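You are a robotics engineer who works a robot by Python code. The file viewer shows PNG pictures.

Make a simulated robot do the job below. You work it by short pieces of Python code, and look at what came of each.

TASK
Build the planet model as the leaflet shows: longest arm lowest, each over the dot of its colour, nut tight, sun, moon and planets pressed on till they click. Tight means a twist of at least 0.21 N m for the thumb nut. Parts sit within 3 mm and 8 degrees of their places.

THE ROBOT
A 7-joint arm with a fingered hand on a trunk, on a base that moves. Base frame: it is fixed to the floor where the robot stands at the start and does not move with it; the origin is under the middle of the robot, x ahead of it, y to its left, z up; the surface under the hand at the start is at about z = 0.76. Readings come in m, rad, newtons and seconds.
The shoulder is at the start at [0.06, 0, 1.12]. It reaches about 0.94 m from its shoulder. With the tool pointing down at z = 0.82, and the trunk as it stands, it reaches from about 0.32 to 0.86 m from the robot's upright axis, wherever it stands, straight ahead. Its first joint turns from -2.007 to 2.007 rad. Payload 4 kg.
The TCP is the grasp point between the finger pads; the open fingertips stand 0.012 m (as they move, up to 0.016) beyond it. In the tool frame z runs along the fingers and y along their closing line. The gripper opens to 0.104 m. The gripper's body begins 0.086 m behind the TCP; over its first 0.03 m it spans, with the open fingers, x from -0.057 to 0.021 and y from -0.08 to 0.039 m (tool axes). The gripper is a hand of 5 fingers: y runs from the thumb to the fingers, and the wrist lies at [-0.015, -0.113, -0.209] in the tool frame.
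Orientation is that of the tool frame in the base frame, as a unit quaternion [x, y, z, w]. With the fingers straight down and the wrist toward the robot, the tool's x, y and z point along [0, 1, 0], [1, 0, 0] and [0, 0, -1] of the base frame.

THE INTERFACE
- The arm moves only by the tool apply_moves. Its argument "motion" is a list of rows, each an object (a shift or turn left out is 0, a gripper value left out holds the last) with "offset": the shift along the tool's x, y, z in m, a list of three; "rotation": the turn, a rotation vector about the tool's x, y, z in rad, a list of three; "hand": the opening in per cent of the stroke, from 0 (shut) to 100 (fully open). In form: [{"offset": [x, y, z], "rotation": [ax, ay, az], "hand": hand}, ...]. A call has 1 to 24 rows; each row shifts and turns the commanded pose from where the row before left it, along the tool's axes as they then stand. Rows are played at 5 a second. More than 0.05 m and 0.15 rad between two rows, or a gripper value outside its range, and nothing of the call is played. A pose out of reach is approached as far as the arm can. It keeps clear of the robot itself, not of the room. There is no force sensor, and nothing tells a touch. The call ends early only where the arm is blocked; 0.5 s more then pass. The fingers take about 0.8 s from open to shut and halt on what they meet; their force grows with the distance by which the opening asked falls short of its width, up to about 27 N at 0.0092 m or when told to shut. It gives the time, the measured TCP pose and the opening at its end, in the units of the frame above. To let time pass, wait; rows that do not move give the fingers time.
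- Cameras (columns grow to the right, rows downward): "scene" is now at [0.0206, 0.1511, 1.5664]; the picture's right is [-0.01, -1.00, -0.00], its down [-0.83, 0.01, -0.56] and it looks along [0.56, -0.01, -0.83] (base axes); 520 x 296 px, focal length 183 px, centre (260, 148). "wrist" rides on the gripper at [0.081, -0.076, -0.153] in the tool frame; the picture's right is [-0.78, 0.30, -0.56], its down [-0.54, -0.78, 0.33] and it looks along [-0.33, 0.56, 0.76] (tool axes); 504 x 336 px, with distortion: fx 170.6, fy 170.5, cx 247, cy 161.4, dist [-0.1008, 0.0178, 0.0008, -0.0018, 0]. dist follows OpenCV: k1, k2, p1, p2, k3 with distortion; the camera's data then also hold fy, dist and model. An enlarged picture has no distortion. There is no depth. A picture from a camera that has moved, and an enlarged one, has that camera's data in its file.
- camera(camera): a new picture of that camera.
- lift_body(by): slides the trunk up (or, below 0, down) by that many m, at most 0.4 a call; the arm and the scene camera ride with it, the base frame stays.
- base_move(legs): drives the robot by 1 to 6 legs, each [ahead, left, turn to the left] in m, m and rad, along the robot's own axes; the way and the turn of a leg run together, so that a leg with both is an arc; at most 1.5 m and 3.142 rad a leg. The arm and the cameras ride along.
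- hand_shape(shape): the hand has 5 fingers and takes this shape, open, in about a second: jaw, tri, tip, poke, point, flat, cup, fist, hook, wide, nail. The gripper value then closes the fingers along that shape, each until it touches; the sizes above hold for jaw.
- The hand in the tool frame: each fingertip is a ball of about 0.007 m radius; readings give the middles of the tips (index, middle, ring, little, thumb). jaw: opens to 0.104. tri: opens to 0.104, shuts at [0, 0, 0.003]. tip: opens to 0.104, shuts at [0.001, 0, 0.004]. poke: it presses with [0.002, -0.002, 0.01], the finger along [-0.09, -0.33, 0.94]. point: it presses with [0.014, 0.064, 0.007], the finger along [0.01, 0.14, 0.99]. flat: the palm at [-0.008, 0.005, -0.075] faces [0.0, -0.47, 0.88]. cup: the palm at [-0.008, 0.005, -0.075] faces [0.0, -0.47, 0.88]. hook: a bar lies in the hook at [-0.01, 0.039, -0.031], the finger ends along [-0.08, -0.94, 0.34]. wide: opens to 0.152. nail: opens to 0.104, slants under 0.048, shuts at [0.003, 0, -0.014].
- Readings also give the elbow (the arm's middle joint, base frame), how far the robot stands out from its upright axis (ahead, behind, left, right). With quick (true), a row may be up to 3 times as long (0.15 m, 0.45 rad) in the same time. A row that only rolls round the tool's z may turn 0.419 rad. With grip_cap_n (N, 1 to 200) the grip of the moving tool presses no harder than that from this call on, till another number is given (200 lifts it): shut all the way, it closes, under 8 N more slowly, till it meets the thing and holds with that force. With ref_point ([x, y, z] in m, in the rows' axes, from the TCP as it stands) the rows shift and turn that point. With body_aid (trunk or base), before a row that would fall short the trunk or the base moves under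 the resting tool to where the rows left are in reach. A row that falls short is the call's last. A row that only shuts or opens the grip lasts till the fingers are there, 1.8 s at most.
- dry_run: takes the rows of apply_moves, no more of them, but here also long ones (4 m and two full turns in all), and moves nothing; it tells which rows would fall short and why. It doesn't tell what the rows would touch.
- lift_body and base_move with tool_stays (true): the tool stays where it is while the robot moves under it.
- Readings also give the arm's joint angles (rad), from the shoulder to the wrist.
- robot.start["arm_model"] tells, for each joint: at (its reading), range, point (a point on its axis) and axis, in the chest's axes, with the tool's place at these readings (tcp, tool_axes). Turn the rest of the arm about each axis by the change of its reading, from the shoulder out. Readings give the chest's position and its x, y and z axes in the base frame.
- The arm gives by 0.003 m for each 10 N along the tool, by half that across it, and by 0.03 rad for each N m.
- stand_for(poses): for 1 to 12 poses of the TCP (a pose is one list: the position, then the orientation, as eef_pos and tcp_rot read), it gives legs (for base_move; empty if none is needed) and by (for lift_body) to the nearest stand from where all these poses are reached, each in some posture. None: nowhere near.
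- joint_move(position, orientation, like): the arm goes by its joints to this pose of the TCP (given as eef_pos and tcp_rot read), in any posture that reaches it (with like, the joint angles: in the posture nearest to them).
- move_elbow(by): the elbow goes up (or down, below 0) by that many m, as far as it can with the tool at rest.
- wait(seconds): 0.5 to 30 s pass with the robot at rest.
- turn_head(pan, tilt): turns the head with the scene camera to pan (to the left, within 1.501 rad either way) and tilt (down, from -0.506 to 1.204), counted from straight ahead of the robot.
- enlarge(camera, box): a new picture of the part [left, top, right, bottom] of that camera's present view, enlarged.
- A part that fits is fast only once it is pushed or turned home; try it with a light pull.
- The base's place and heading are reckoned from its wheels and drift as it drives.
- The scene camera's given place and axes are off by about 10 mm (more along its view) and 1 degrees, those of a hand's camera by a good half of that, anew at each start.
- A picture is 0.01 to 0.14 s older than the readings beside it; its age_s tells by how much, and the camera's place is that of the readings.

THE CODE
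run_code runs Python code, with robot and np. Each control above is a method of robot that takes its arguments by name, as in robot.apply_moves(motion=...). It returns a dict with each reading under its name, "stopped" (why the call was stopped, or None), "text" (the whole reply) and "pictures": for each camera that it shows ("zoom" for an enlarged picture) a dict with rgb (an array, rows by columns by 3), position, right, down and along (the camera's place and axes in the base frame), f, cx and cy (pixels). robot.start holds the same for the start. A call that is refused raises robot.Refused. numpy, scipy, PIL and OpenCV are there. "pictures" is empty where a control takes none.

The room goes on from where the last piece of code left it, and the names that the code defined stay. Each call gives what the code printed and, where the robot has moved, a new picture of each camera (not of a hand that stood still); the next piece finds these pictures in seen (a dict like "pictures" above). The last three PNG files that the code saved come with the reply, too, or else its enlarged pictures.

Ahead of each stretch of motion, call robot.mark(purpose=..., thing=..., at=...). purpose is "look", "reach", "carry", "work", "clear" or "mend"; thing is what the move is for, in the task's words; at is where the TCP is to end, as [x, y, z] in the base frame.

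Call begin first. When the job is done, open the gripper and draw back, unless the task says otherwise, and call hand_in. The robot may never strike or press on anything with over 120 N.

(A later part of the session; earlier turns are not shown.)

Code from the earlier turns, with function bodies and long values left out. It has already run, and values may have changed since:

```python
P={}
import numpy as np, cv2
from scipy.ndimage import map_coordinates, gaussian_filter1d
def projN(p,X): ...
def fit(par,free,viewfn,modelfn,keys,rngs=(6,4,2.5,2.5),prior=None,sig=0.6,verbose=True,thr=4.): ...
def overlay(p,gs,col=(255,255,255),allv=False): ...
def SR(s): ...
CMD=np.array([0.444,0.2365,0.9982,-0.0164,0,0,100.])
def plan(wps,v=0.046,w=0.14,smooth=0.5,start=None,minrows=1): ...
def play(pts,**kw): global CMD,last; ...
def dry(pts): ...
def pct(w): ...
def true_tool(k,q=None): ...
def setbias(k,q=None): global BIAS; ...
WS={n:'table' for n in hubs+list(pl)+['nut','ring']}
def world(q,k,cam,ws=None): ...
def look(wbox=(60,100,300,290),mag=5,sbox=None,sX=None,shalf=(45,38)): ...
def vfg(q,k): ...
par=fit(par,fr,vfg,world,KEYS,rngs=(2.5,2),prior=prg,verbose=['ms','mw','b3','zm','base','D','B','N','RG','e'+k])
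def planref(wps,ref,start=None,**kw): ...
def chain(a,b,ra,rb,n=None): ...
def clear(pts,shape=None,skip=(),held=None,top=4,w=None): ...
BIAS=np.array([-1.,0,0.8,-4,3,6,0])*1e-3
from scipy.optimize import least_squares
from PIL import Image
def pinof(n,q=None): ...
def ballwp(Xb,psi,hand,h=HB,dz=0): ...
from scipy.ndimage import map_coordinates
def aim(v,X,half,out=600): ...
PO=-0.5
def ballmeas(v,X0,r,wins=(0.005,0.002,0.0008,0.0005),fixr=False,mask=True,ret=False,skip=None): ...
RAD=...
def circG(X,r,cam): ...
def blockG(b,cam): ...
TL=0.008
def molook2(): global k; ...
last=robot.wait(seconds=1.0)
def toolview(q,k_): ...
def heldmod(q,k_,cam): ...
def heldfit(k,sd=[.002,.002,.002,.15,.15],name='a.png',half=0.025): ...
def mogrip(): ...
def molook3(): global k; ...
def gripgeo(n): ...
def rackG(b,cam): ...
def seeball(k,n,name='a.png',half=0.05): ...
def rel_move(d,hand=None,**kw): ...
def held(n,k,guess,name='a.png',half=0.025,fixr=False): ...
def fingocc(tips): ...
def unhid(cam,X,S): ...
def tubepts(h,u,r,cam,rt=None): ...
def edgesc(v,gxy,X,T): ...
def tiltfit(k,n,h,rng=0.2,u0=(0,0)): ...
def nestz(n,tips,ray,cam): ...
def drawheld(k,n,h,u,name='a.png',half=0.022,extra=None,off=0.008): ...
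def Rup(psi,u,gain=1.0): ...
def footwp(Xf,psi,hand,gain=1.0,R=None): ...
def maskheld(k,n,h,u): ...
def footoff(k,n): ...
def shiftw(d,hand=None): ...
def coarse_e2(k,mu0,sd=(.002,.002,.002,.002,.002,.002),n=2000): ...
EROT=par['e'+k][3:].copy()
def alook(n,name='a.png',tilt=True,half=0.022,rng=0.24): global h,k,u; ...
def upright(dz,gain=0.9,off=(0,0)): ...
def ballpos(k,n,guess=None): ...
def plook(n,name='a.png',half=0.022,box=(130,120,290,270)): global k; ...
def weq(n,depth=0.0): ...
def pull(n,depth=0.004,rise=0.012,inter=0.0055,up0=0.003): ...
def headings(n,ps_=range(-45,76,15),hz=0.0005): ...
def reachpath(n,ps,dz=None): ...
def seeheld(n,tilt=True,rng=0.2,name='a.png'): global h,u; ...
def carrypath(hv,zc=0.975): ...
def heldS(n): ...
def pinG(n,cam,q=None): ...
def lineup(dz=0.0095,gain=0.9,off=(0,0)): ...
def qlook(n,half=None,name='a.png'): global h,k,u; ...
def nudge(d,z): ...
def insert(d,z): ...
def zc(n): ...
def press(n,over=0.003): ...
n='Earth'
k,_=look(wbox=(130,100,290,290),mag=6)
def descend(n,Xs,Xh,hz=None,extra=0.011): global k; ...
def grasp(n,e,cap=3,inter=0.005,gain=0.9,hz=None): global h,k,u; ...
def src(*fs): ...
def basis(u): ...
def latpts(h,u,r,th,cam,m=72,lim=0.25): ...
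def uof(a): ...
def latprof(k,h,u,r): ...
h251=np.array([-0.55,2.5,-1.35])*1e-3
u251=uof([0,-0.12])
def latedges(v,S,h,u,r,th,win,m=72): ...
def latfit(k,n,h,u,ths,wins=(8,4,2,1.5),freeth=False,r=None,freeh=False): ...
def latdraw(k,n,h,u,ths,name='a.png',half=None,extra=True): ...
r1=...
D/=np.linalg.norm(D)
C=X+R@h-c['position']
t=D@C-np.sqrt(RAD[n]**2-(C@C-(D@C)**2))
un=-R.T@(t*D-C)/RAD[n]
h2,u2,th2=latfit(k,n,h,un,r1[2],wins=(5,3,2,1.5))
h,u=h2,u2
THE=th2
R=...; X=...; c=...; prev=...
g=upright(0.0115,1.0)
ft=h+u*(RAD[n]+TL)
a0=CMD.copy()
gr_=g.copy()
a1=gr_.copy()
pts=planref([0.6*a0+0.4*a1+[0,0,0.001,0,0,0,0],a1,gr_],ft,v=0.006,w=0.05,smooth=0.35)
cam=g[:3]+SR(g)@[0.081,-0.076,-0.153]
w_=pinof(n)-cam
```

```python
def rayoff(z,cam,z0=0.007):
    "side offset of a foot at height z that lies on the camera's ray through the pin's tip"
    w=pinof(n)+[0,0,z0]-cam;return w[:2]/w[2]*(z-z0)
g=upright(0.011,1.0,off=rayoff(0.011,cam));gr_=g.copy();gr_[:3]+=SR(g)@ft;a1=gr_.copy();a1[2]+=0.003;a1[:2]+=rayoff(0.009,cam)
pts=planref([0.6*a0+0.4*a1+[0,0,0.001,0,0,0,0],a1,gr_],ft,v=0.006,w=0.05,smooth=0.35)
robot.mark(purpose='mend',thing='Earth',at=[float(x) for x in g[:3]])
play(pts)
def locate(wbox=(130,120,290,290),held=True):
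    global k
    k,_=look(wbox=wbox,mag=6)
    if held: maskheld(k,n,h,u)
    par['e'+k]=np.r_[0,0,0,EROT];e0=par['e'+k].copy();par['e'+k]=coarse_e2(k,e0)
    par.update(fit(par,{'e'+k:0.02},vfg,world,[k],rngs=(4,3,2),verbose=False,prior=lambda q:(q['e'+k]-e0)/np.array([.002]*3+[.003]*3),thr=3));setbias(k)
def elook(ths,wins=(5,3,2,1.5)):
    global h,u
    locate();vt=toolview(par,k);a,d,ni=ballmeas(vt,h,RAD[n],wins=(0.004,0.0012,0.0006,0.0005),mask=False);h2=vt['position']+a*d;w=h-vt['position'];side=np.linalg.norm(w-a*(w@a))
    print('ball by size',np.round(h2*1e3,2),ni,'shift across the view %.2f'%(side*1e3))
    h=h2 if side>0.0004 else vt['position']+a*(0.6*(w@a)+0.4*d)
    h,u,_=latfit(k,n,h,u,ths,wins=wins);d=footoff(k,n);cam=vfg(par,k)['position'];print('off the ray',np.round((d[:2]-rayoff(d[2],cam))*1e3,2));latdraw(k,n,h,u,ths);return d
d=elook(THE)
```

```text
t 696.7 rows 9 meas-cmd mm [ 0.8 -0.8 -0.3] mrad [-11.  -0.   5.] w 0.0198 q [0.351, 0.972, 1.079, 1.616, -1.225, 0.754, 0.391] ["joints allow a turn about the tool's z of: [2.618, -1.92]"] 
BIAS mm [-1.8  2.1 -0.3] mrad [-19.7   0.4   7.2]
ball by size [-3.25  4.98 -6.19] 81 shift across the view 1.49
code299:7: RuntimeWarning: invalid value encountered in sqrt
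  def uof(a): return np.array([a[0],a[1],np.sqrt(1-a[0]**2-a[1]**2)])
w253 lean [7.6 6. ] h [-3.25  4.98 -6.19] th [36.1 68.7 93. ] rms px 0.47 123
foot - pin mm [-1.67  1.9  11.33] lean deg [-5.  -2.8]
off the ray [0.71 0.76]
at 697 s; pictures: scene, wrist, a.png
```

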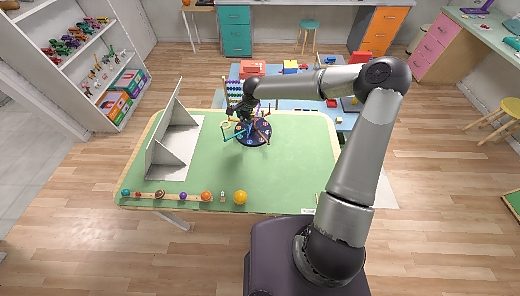

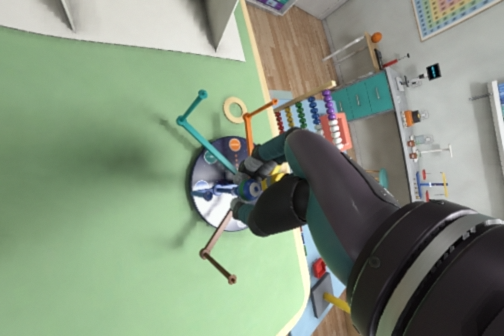

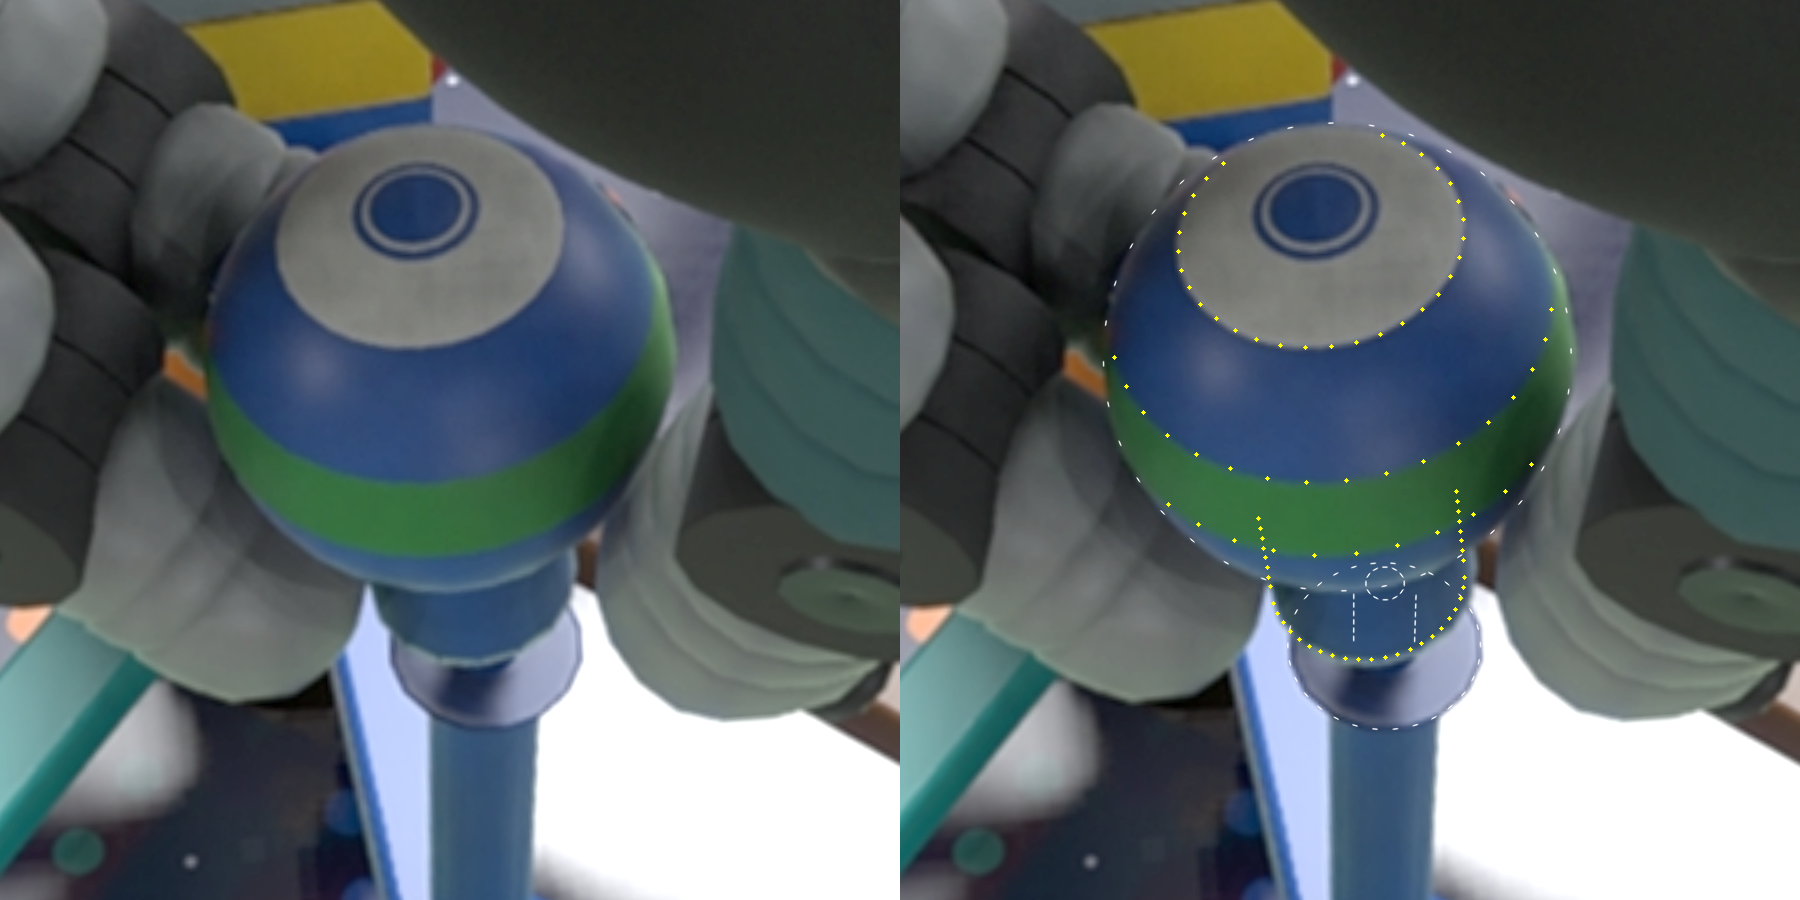

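```python
def lineup2(z,gain=0.9,v=0.005):
    cam=vfg(par,k)['position'];g=upright(z,gain,off=rayoff(z,cam));ft=h+u*(RAD[n]+TL);gr_=g.copy();gr_[:3]+=SR(g)@ft;a=gr_.copy();a[2]+=0.0015;a[:2]+=rayoff(0.0085,cam)
    play(planref([a,gr_],ft,v=v,w=0.05,smooth=0.3))
robot.mark(purpose='carry',thing='Earth',at=[float(x) for x in pinof('Earth')+[0,0,RAD['Earth']+TL]])
lineup2(0.009,0.8)
d=elook(THE)
```

```text
t 697.7 rows 3 meas-cmd mm [ 0.9 -0.   1.4] mrad [-11.  -3.  12.] w 0.0198 q [0.377, 0.935, 1.049, 1.693, -1.309, 0.635, 0.485] ["joints allow a turn about the tool's z of: [2.967, -2.269]"] 
BIAS mm [-2.9  1.7 -0.2] mrad [-19.3  -0.8  11.8]
ball by size [-3.23  4.97 -6.35] 84 shift across the view 0.08
w254 lean [7.4 6.2] h [-3.27  5.01 -6.28] th [36.1 68.7 93. ] rms px 0.53 124
foot - pin mm [-2.16  0.16  9.09] lean deg [-0.9 -0.6]
off the ray [-0.82 -0.32]
at 698 s; pictures: scene, wrist, a.png
```

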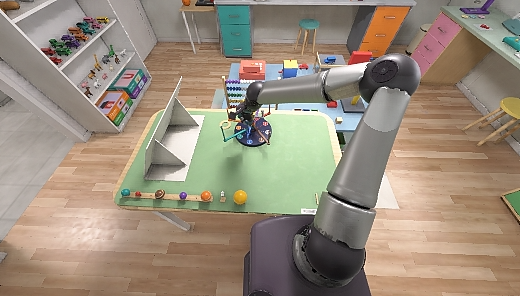

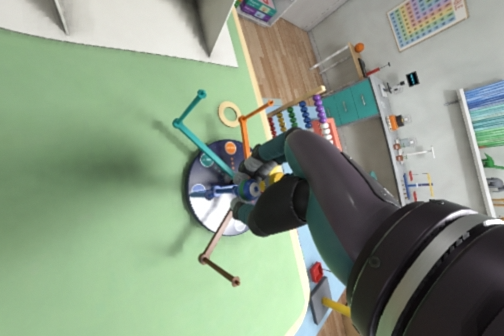

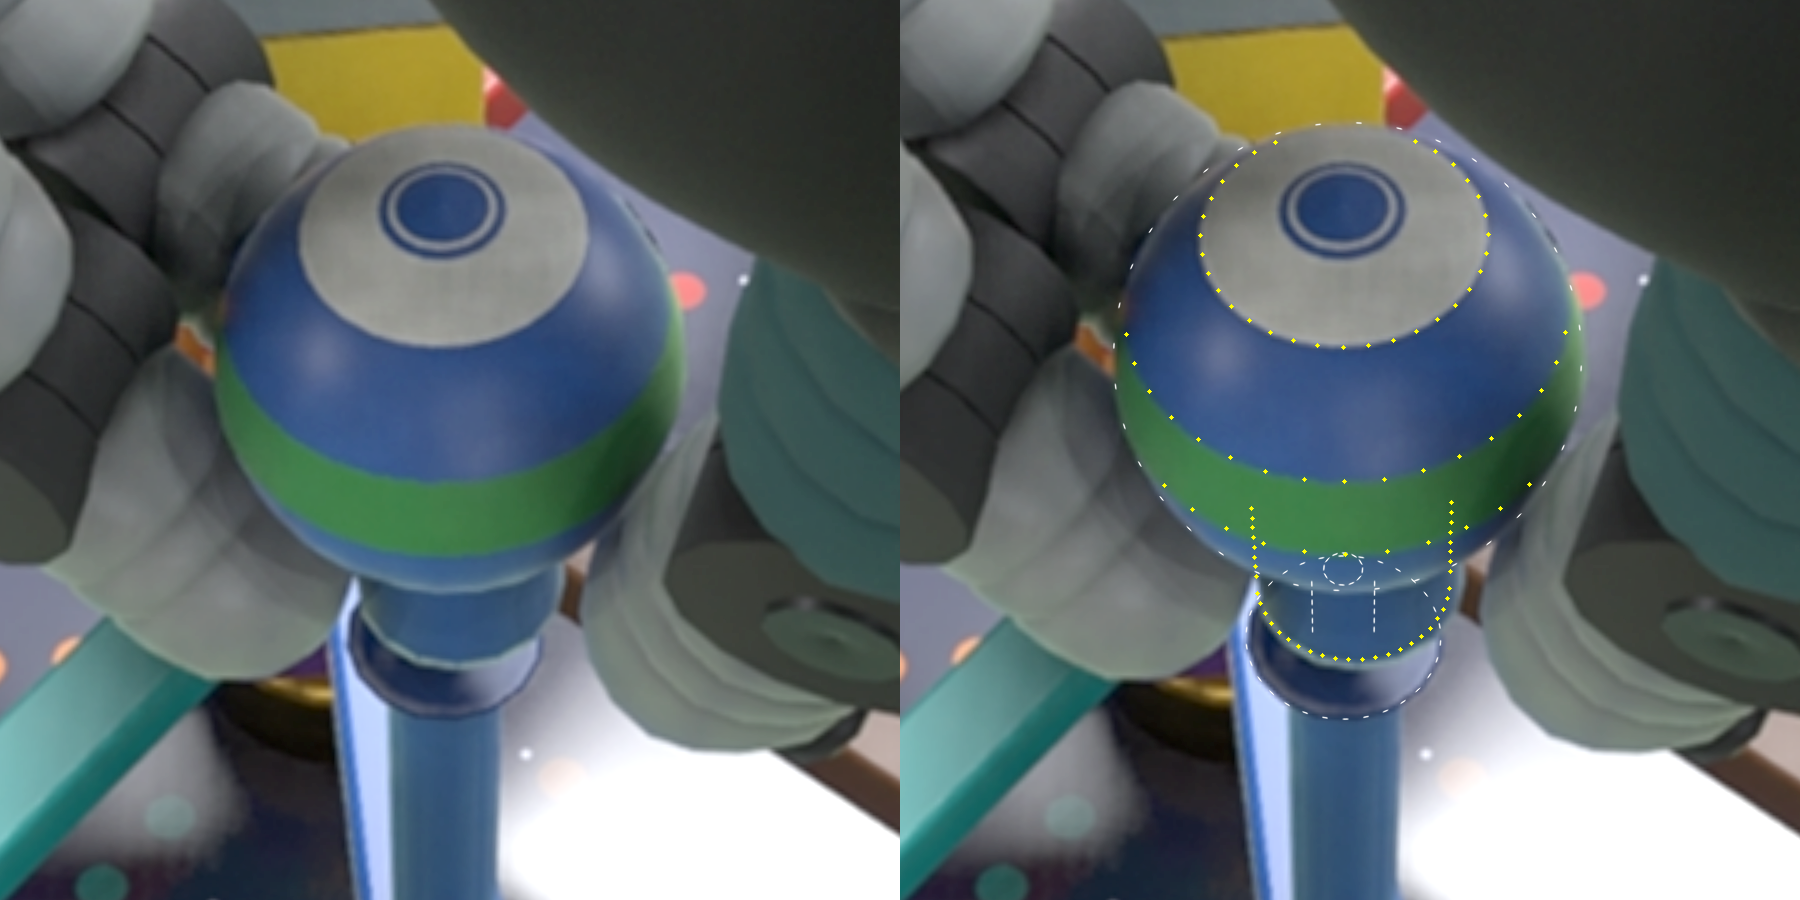

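```python
def edgeat(v,X,T,win):
    uv=projN(v,X);t=projN(v,X+T*1e-4)-uv;t/=np.linalg.norm(t,axis=1,keepdims=True);nn=np.c_[-t[:,1],t[:,0]];s=np.arange(-win-2,win+2.01,0.25)
    Q=uv[:,None]+s[None,:,None]*nn[:,None];I=np.stack([map_coordinates(v['rgb'][...,c].astype(float),[Q[...,1]+PO,Q[...,0]+PO],order=1) for c in range(3)],-1)
    g=np.linalg.norm(gaussian_filter1d(np.sqrt(np.maximum(I,0))*16,3,axis=1,order=1),axis=2)*4;g[:,:8]=0;g[:,-8:]=0;i=g.argmax(1);gm=g[np.arange(len(i)),i];gm[(i<=8)|(i>=len(s)-9)]=0
    return Q[np.arange(len(i)),i],gm
def outpts(h,r,cam,m=60):
    w=h-cam;D=np.linalg.norm(w);a=w/D;e1,e2=basis(a);th=np.arange(m)*2*np.pi/m;rr=r*np.sqrt(1-(r/D)**2)
    return h-a*r*r/D+rr*(np.outer(np.cos(th),e1)+np.outer(np.sin(th),e2)),-np.outer(np.sin(th),e1)+np.outer(np.cos(th),e2)
def jointfit(k,n,h,u,ths=(),rt=0.0056,wins=(3,2,1.5),wt=2.0,sd=0.0005,freeth=0.01):
    "ball outline, painted circles and socket together; the depth stays near the given one"
    v=toolview(par,k);cam=v['position'];S=fingocc(P[k]['tips']);r=RAD[n];h0=h.copy();a0=(h-cam)/np.linalg.norm(h-cam);th0=np.array(ths,float);p=np.r_[u[:2],h,r,rt,th0]
    def parts(p):
        uu=uof(np.clip(p[:2],-.7,.7));o=[outpts(p[2:5],p[5],cam),tubepts(p[2:5],uu,r,cam,rt=p[6])];return o+[latpts(p[2:5],uu,r,t,cam)[:2] for t in p[7:]]
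    for win in wins:
        E=[];uu=uof(p[:2])
        for j,(X,T) in enumerate(parts(p)):
            ok=unhid(cam,X,S if j!=1 else np.vstack([S,np.r_[p[2:5],r+0.0004]]))
            if j==0: ok&=unhid(cam,X+a0*0.03,chain(p[2:5]+uu*r*.8,p[2:5]+uu*(r+TL-.003),.006,.006))
            if j>1: ok&=latpts(p[2:5],uu,r,p[5+j],cam)[2]
            Q,gm=edgeat(v,X,T,win);ok&=gm>1.5;E.append((Q[ok],ok,np.sqrt(np.minimum(gm[ok],8)/8)*(wt if j==1 else 0.7 if j==0 else 1)))
        def res(p):
            out=[]
            for (X,T),(Q,ok,w) in zip(parts(p),E):
                if ok.any(): uv=projN(v,X[ok]);t=projN(v,X[ok]+T[ok]*1e-4)-uv;t/=np.linalg.norm(t,axis=1,keepdims=True);out.append(((Q-uv)*np.c_[-t[:,1],t[:,0]]).sum(1)*w/0.35)
            return np.r_[np.concatenate(out),(p[2:5]-h0)@a0/sd*10,(p[5]-r)/0.00005,(p[6]-rt)/0.00005,(p[7:]-th0)/freeth]
        p=least_squares(res,p,loss='cauchy',x_scale=np.r_[.01,.01,[1e-4]*5,[.01]*len(th0)]).x
    print(k,'h',np.round(p[2:5]*1e3,2),'lean',np.round(np.degrees(np.arcsin(p[:2])),1),'r %.2f rt %.2f'%(p[5]*1e3,p[6]*1e3),np.round(np.degrees(p[7:]),1),[int(e[1].sum()) for e in E]);return p[2:5],uof(p[:2])
jointfit('w251',n,np.array([-0.59,2.57,-1.26])*1e-3,uof(np.radians([1,-7.8])),THE)
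jointfit('w253',n,h,u,THE)
h,u=jointfit(k,n,h,u,THE);RT=0.0056
d=footoff(k,n);cam=vfg(par,k)['position'];print('off the ray',np.round((d[:2]-rayoff(d[2],cam))*1e3,2),rayoff(0.008,cam));latdraw(k,n,h,u,THE)
```

```text
w251 h [-0.61  2.59 -1.29] lean [ 0.9 -7.6] r 12.06 rt 5.83 [36.2 68.9 93. ] [44, 18, 56, 35, 21]
w253 h [-3.32  4.87 -6.25] lean [7.3 5.3] r 12.13 rt 5.59 [36.4 69.4 93.6] [35, 15, 53, 34, 20]
w254 h [-3.26  4.95 -6.26] lean [7.8 5.7] r 12.04 rt 5.67 [36.4 69.4 93.5] [34, 18, 54, 34, 20]
foot - pin mm [-2.45  0.12  9.08] lean deg [-1.6 -0.6]
off the ray [-1.11 -0.35] [-0.0006  0.0002]
at 698 s; pictures: a.png
```

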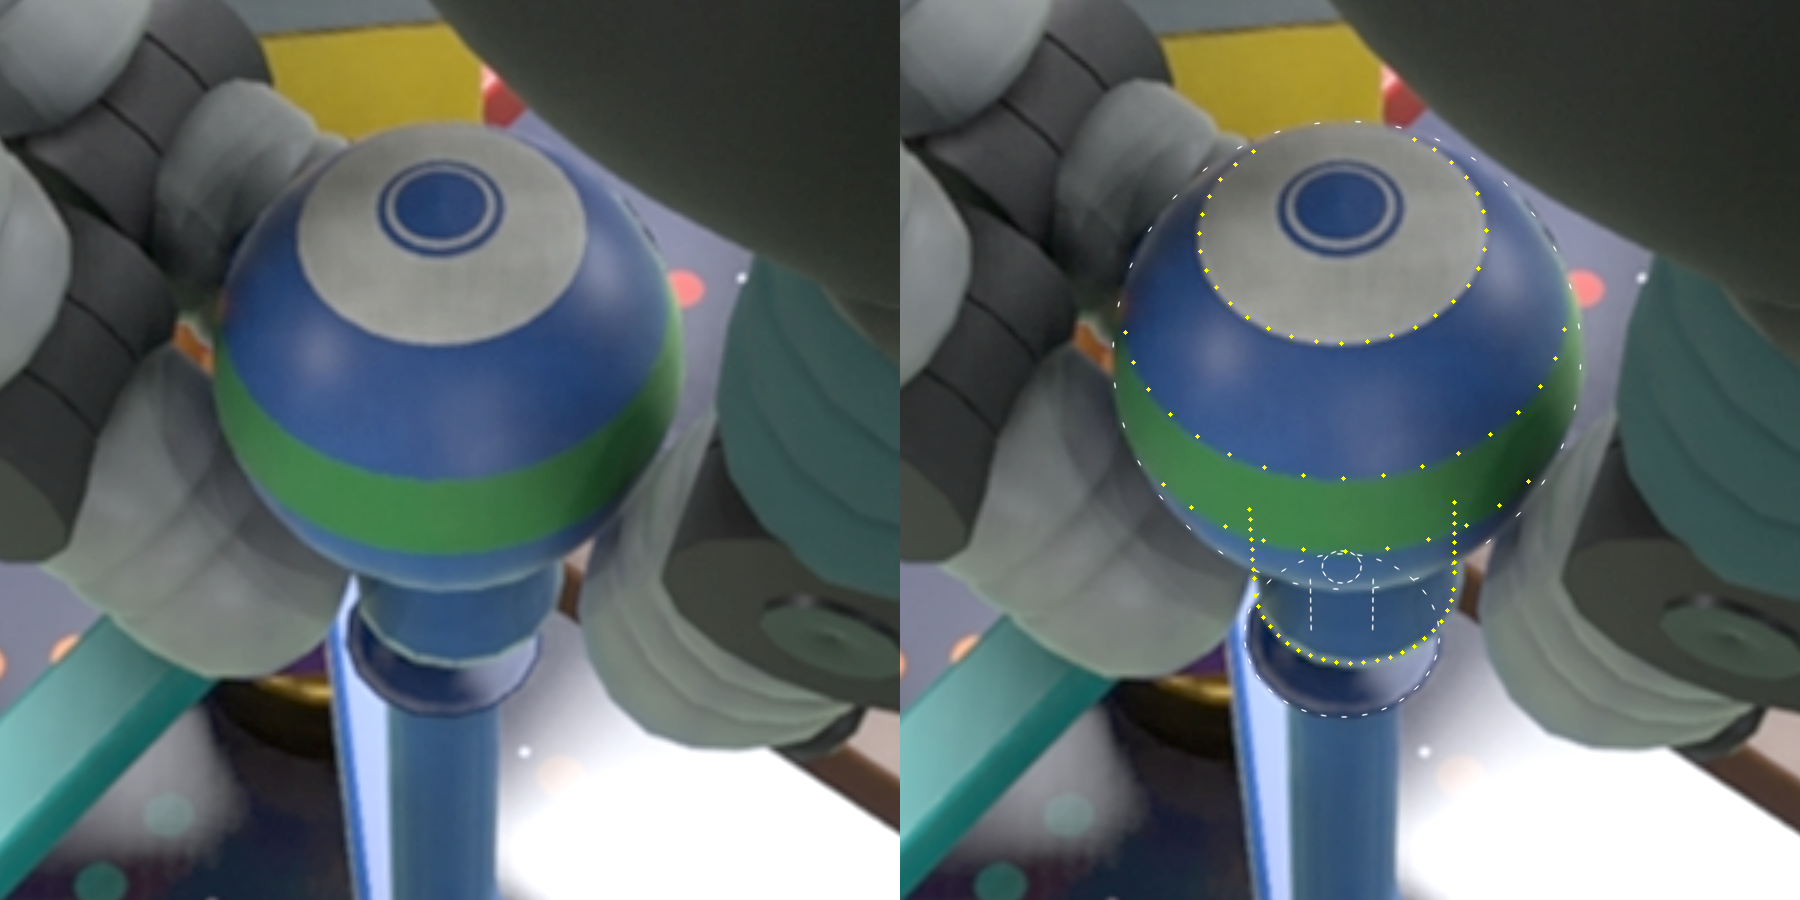

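```python
def alongray(d,z,z0=0.007,gain=1.0):
    cam=vfg(par,k)['position'];zs=np.linspace(d[2],z,4)[1:];tg=[np.r_[rayoff(z_,cam)*(1 if z_>z0 else 0.6),z_] for z_ in zs]
    play(np.vstack([CMD]+[shiftw(t-d) for t in tg]))
def jlook(ths=(),wins=(5,3,2,1.5),half=None):
    global h,u
    locate();vt=toolview(par,k);a,d,ni=ballmeas(vt,h,RAD[n],wins=(0.004,0.0012,0.0006,0.0005),mask=False);h2=vt['position']+a*d;w=h-vt['position'];side=np.linalg.norm(w-a*(w@a))
    print('ball by size',np.round(h2*1e3,2),ni,'shift across the view %.2f'%(side*1e3))
    h=h2 if side>0.0004 else vt['position']+a*(0.6*(w@a)+0.4*d)
    if side>0.0004: u=tiltfit(k,n,h,rng=0.3,u0=u[:2])
    h,u=jointfit(k,n,h,u,ths,wins=wins);d=footoff(k,n);cam=vfg(par,k)['position'];print('off the ray',np.round((d[:2]-rayoff(d[2],cam))*1e3,2));latdraw(k,n,h,u,ths,half=half);return d
alongray(d+[0,-0.00015,0],0.0081)
d=jlook(THE)
```

```text
t 698.7 rows 3 meas-cmd mm [-0.8  0.2  0.4] mrad [-11.  -1.  11.] w 0.0198 q [0.374, 0.939, 1.047, 1.686, -1.309, 0.637, 0.483] ["joints allow a turn about the tool's z of: [2.967, -2.269]"] 
BIAS mm [-2.9  2.5  0.4] mrad [-19.   -0.3  10.9]
ball by size [-3.12  4.83 -6.58] 80 shift across the view 0.04
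w255 h [-3.26  4.83 -6.38] lean [7.4 5.4] r 12.10 rt 5.60 [36.3 69.3 93.5] [30, 12, 55, 33, 20]
foot - pin mm [-0.76  1.    8.92] lean deg [-1.6 -1.1]
off the ray [0.46 0.55]
at 699 s; pictures: scene, wrist, a.png
```

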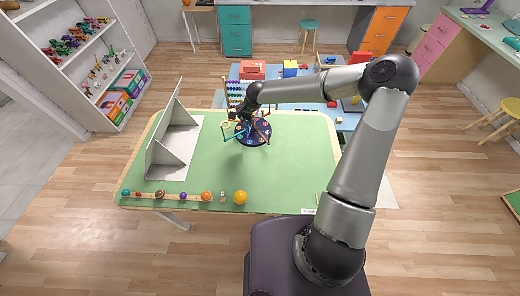

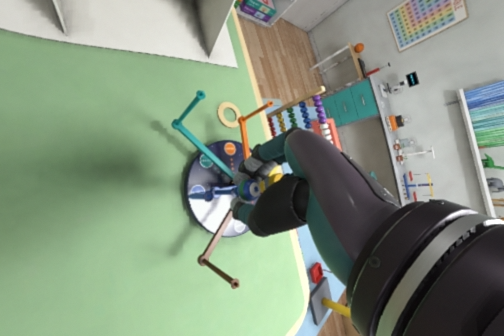

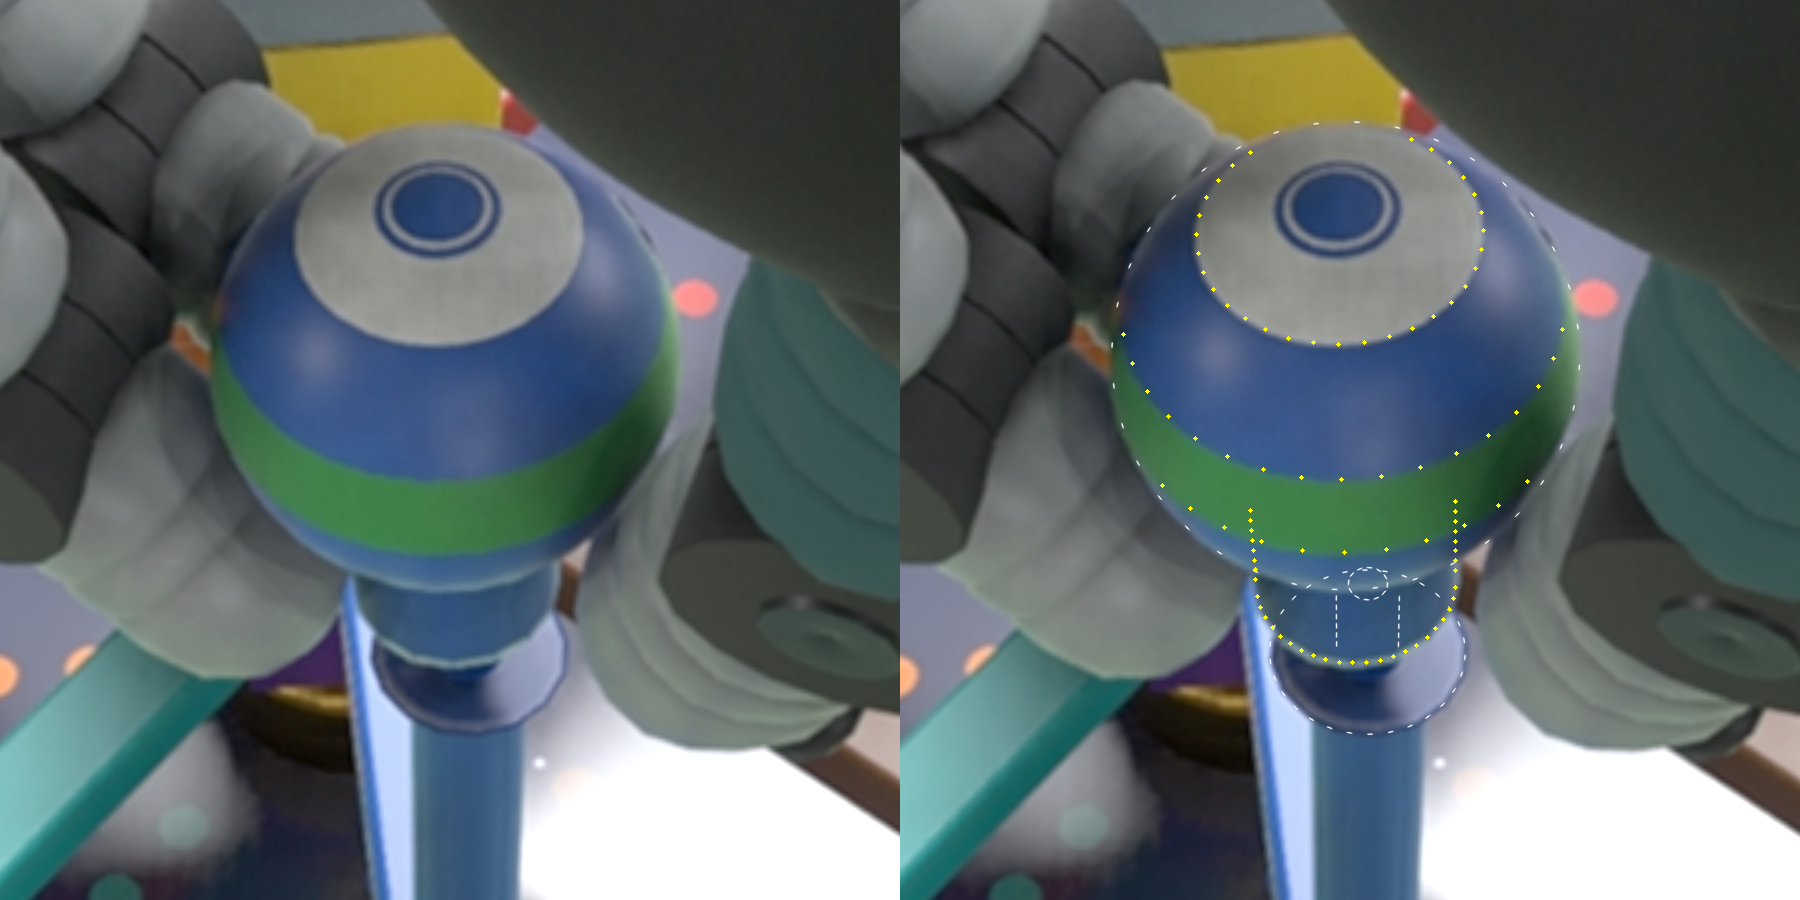

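```python
alongray(d+[0,-0.0002,0],0.0059)
d=jlook(THE)
```

```text
t 699.6 rows 3 meas-cmd mm [ 0.8 -1.5 -0.3] mrad [-8. -1. 11.] w 0.0198 q [0.377, 0.944, 1.042, 1.686, -1.312, 0.63, 0.478] ["joints allow a turn about the tool's z of: [2.967, -2.269]"] 
BIAS mm [-2.5  0.7  0.3] mrad [-19.   -0.1  11. ]
ball by size [-3.72  5.1  -6.95] 95 shift across the view 0.77
lean deg (tool x,y) [11.1  2.7] score 71.5 n 25
w256 h [-3.74  5.   -6.92] lean [10.4  4.1] r 12.07 rt 5.85 [36.4 69.4 93.6] [37, 16, 52, 33, 21]
foot - pin mm [ 0.29 -1.38  6.41] lean deg [-4.4  0.4]
off the ray [-0.08 -1.25]
at 700 s; pictures: scene, wrist, a.png
```

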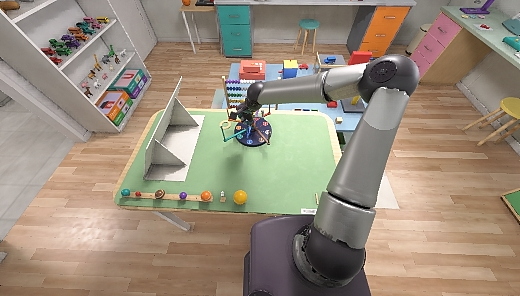

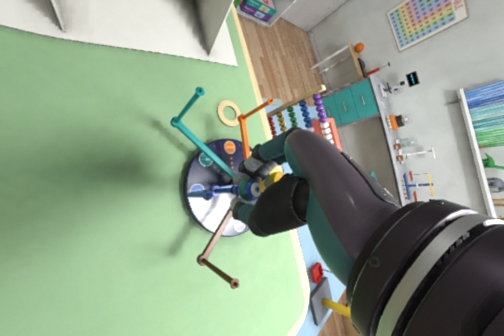

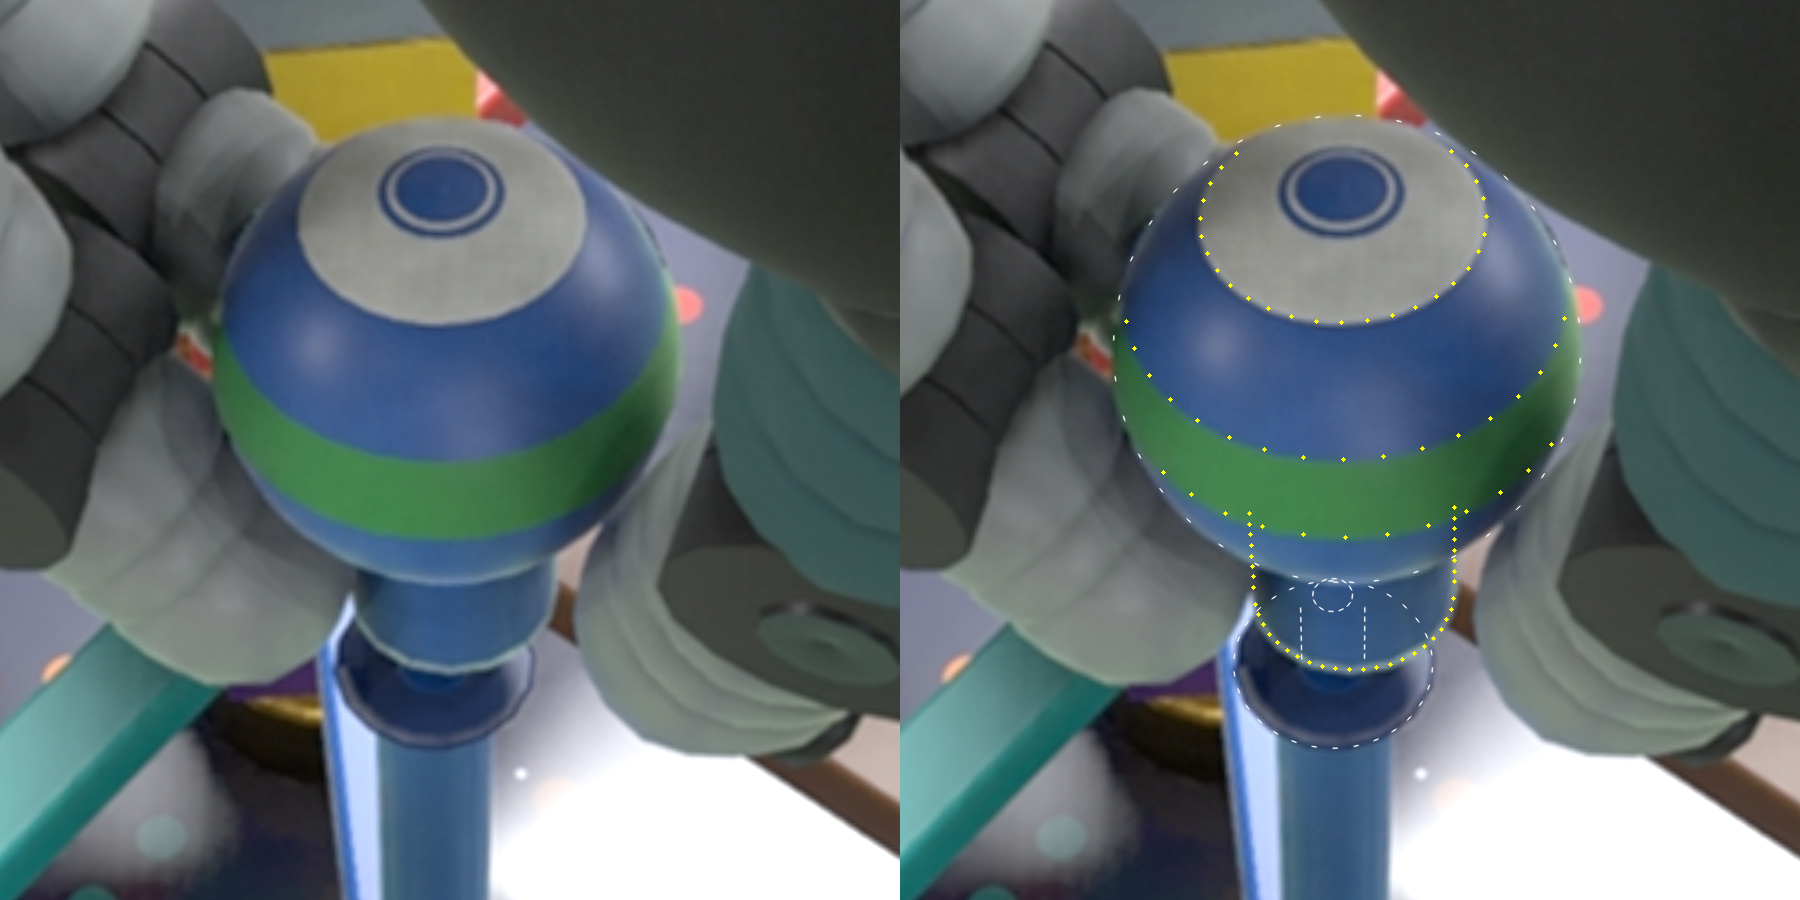

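```python
play(np.vstack([CMD,shiftw([-0.0001,0.0004,0]),shiftw([-0.0001,0.0004,-0.0003])]))
d=jlook(THE)
```

```text
t 700.4 rows 2 meas-cmd mm [ 1.  -0.6  0.2] mrad [-11.  -2.   9.] w 0.0197 q [0.372, 0.946, 1.038, 1.682, -1.314, 0.63, 0.482] ["joints allow a turn about the tool's z of: [2.967, -2.269]"] 
BIAS mm [-2.1  1.7  0.1] mrad [-19.2  -0.8  10.7]
ball by size [-3.71  5.2  -7.06] 95 shift across the view 0.25
w257 h [-3.75  5.11 -7.02] lean [9.6 2.7] r 12.07 rt 5.89 [36.5 69.4 93.7] [39, 16, 53, 33, 21]
foot - pin mm [ 0.47 -0.42  6.  ] lean deg [-5.  -1.2]
off the ray [-0.17 -0.19]
at 700 s; pictures: scene, wrist, a.png
```

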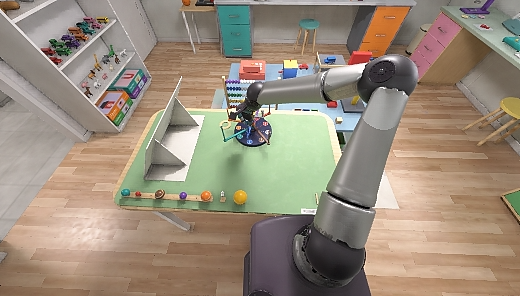

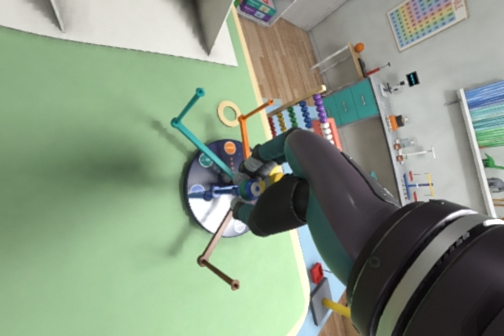

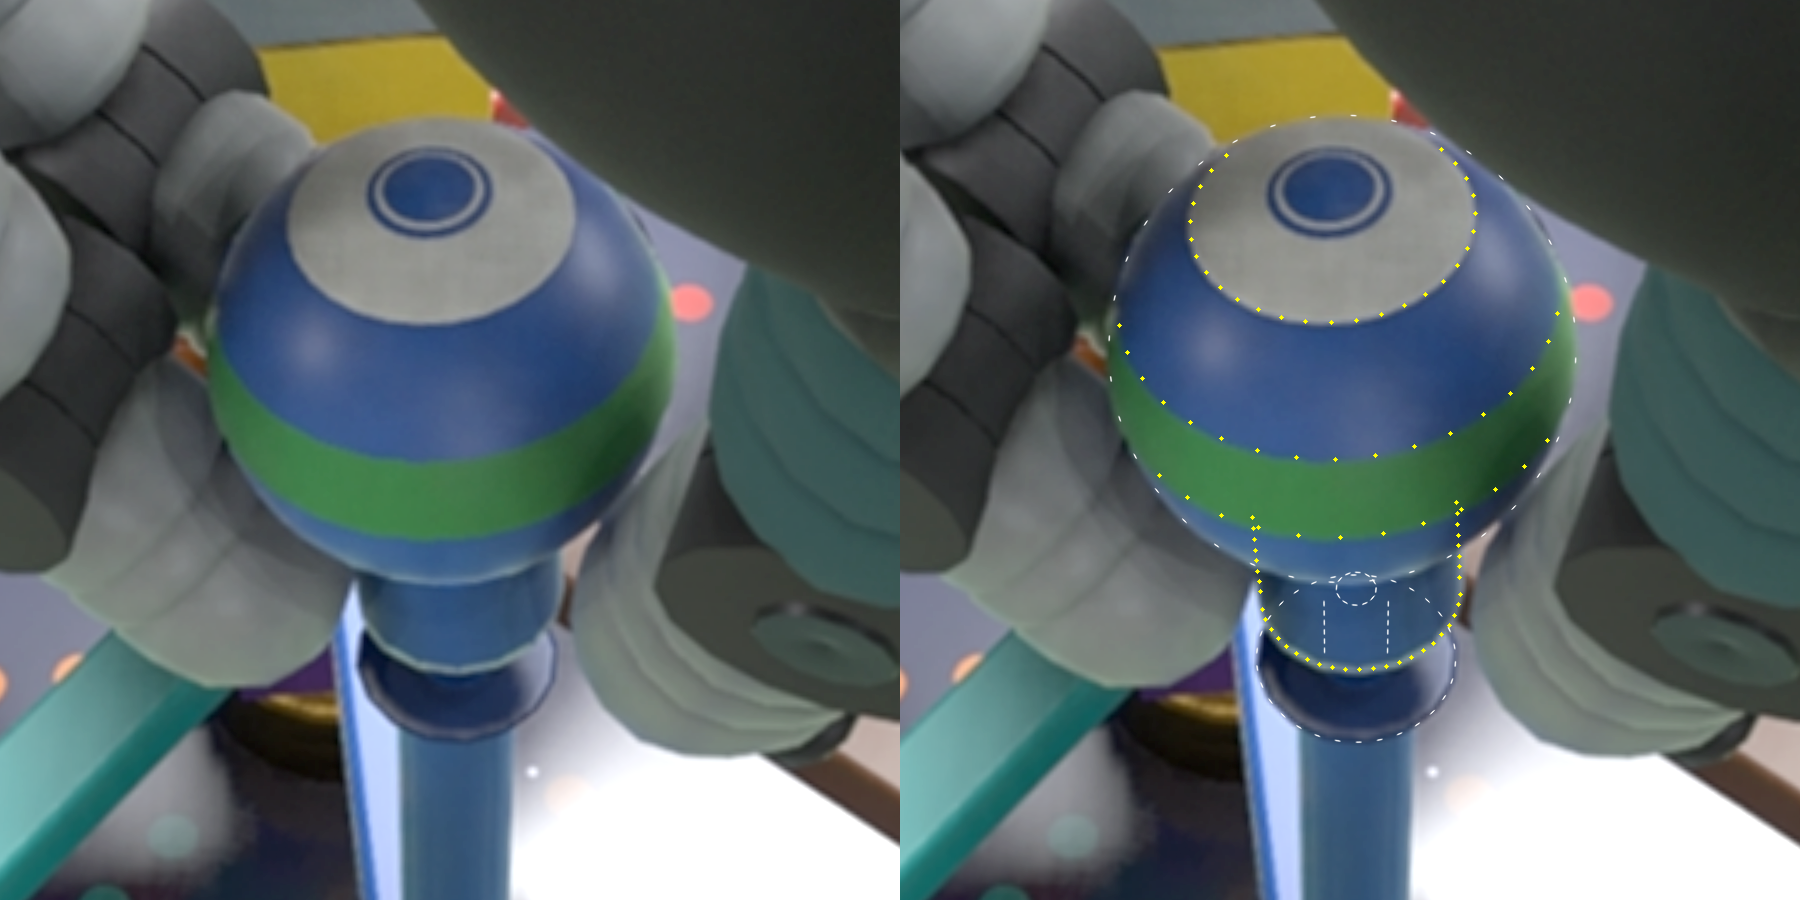

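```python
play(np.vstack([CMD,shiftw([-0.0004,0.0001,-0.0009]),shiftw([-0.0009,0.0001,-0.002])]))
d=jlook(THE)
```

```text
t 701.3 rows 2 meas-cmd mm [-1.  -0.1 -0.9] mrad [-10.  -1.  11.] w 0.0197 q [0.368, 0.942, 1.033, 1.691, -1.321, 0.623, 0.494] ["joints allow a turn about the tool's z of: [2.967, -2.269]"] 
BIAS mm [-3.5  2.4  0. ] mrad [-19.1  -1.1  11.1]
ball by size [-3.58  5.2  -7.41] 84 shift across the view 0.26
w258 h [-3.72  5.21 -7.23] lean [5.8 5.8] r 12.10 rt 5.96 [36.4 69.5 93.9] [32, 15, 57, 34, 19]
foot - pin mm [-0.09  0.08  4.01] lean deg [-0.2 -2.2]
off the ray [-2.06  0.8 ]
at 702 s; pictures: scene, wrist, a.png
```

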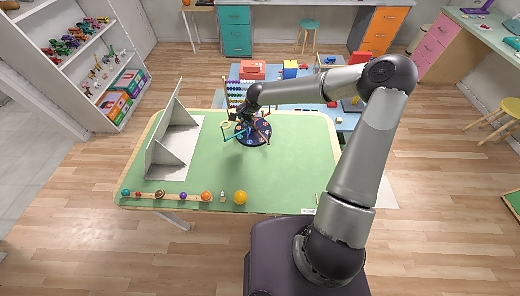

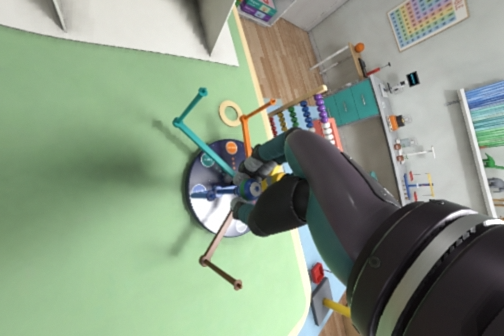

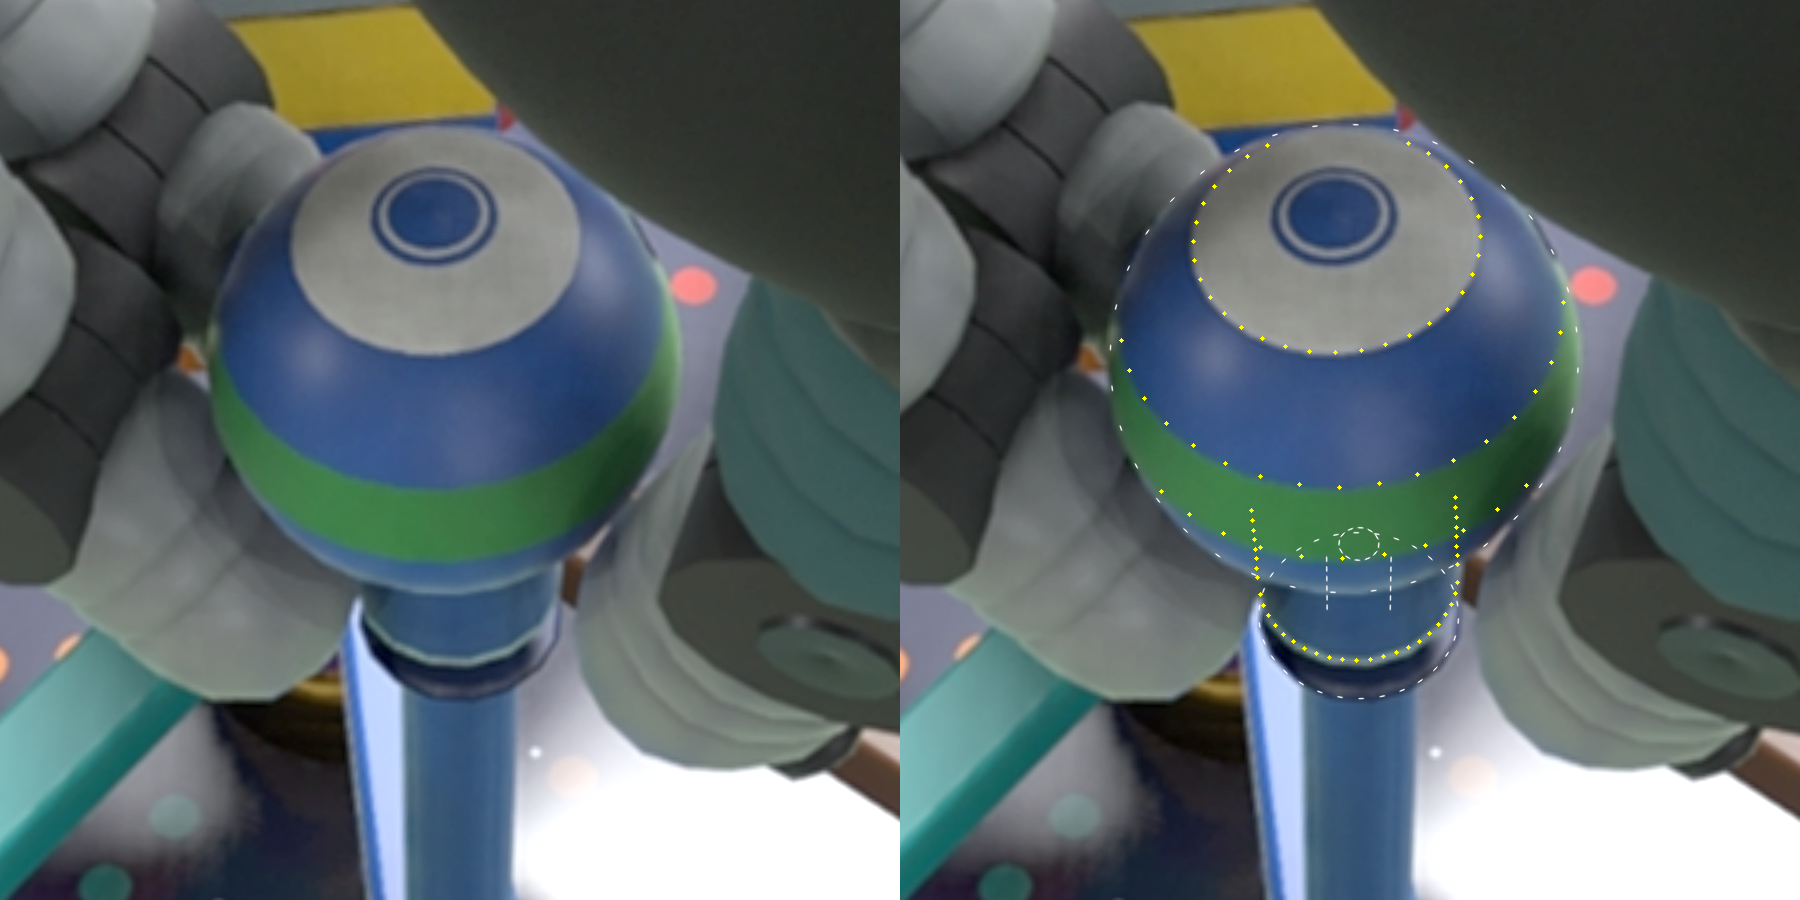

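```python
def press(n,over=0.003,extra=0.011,down=0.0,run=True):
    WS[n]='on';X0=pinof(n)+[0,0,RAD[n]+TL];par[n]=np.r_[X0,RAD[n]];ps=CMD[3]+BIAS[3];w,yb=weq(n);op=pct(w+extra)
    s0=shiftw([0,0,-down]);o=s0.copy();o[6]=op;top=ballwp(X0,ps,op,h=[0.0003,0.0015,zc(n)+0.004]);c_=top.copy();c_[6]=pct(0.001)
    mid=o+0.35*(top-o);Xb=X0+[0,0,0.0013];hh=SR(mid+BIAS).T@(Xb-mid[:3]-BIAS[:3]);mid[:3]+=SR(mid+BIAS)@[hh[0]-0.0003,hh[1]-yb,0]
    dn=ballwp(X0,ps,c_[6],h=[0.0003,0.0015,zc(n)-over]);up=plan([mid,top],start=o,v=0.012,w=0.08,smooth=0.25)[1:]
    pts=np.vstack([CMD]+([(CMD+s0)/2,s0,s0] if down else [])+[o,up,c_,np.linspace(c_,dn,4)[1:]])
    if not run: return pts
    robot.mark(purpose='work',thing=n,at=[float(x) for x in dn[:3]])
    play(pts,grip_cap_n=8 if not down else 3);print(np.array(last['fingertips'])[[0,1,4]].tolist(),'contact at %.1f'%(zc(n)*1e3))
play(np.vstack([CMD,shiftw([0,-0.0001,-0.0012]),shiftw([0,-0.0002,-0.0024])]))
pts=press(n,run=False);clear(pts,skip=(n,))
X0=pinof(n)+[0,0,RAD[n]+TL+0.0013]
for s in pts: print(np.round(SR(s+BIAS).T@(X0-s[:3]-BIAS[:3])*1e3,1),round(s[6]))
```

```text
t 702.2 rows 2 meas-cmd mm [-0.4 -0.3  0. ] mrad [-10.  -1.  11.] w 0.0197 q [0.367, 0.946, 1.028, 1.688, -1.323, 0.62, 0.494] ["joints allow a turn about the tool's z of: [2.967, -2.269]"] 
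clear (9 rows): index-blue 1mm@0.0; thumb-blue 13mm@0.0; curl-blue 43mm@0.0; curl-post 51mm@0.0
[-4.2  4.8 -6.8] 17
[-4.2  4.8 -6.8] 33
[-1.6  2.8 -0.6] 33
[0.6 1.3 9. ] 33
[ 0.7  1.7 19.3] 33
[ 0.3  1.5 26.3] 33
[ 0.3  1.5 26.3] 1
[ 0.3  1.5 24. ] 1
[ 0.3  1.5 21.7] 1
[ 0.3  1.5 19.3] 1
at 702 s; pictures: scene, wrist
```

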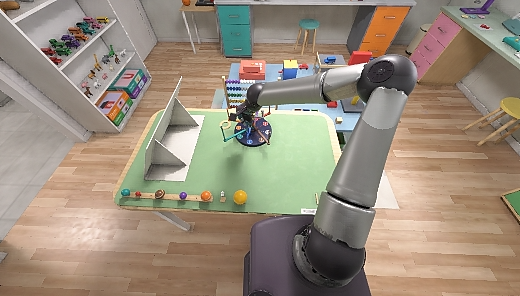

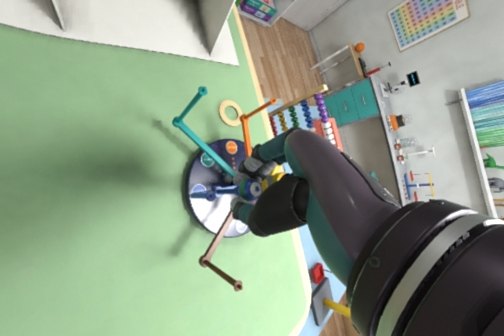

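```python
press(n)
plook(n,half=0.028,box=(130,120,290,290))
```

```text
t 706.9 rows 9 meas-cmd mm [0.9 1.1 1.4] mrad [-11.   5.   1.] w 0.0 q [0.515, 0.974, 1.136, 1.724, -1.279, 0.499, 0.445] ["joints allow a turn about the tool's z of: [3.142, -2.793]"] 
[[0.0102, 0.0011, 0.0047], [-0.0089, 0.0013, 0.0032], [0.0, -0.0056, 0.0017]] contact at 23.6
BIAS mm [-1.8  2.9  1.7] mrad [-22.9   3.2   1.9]
seated ball in tool [ 1.  -0.3 22.4]
at 707 s; pictures: scene, wrist, a.png
```

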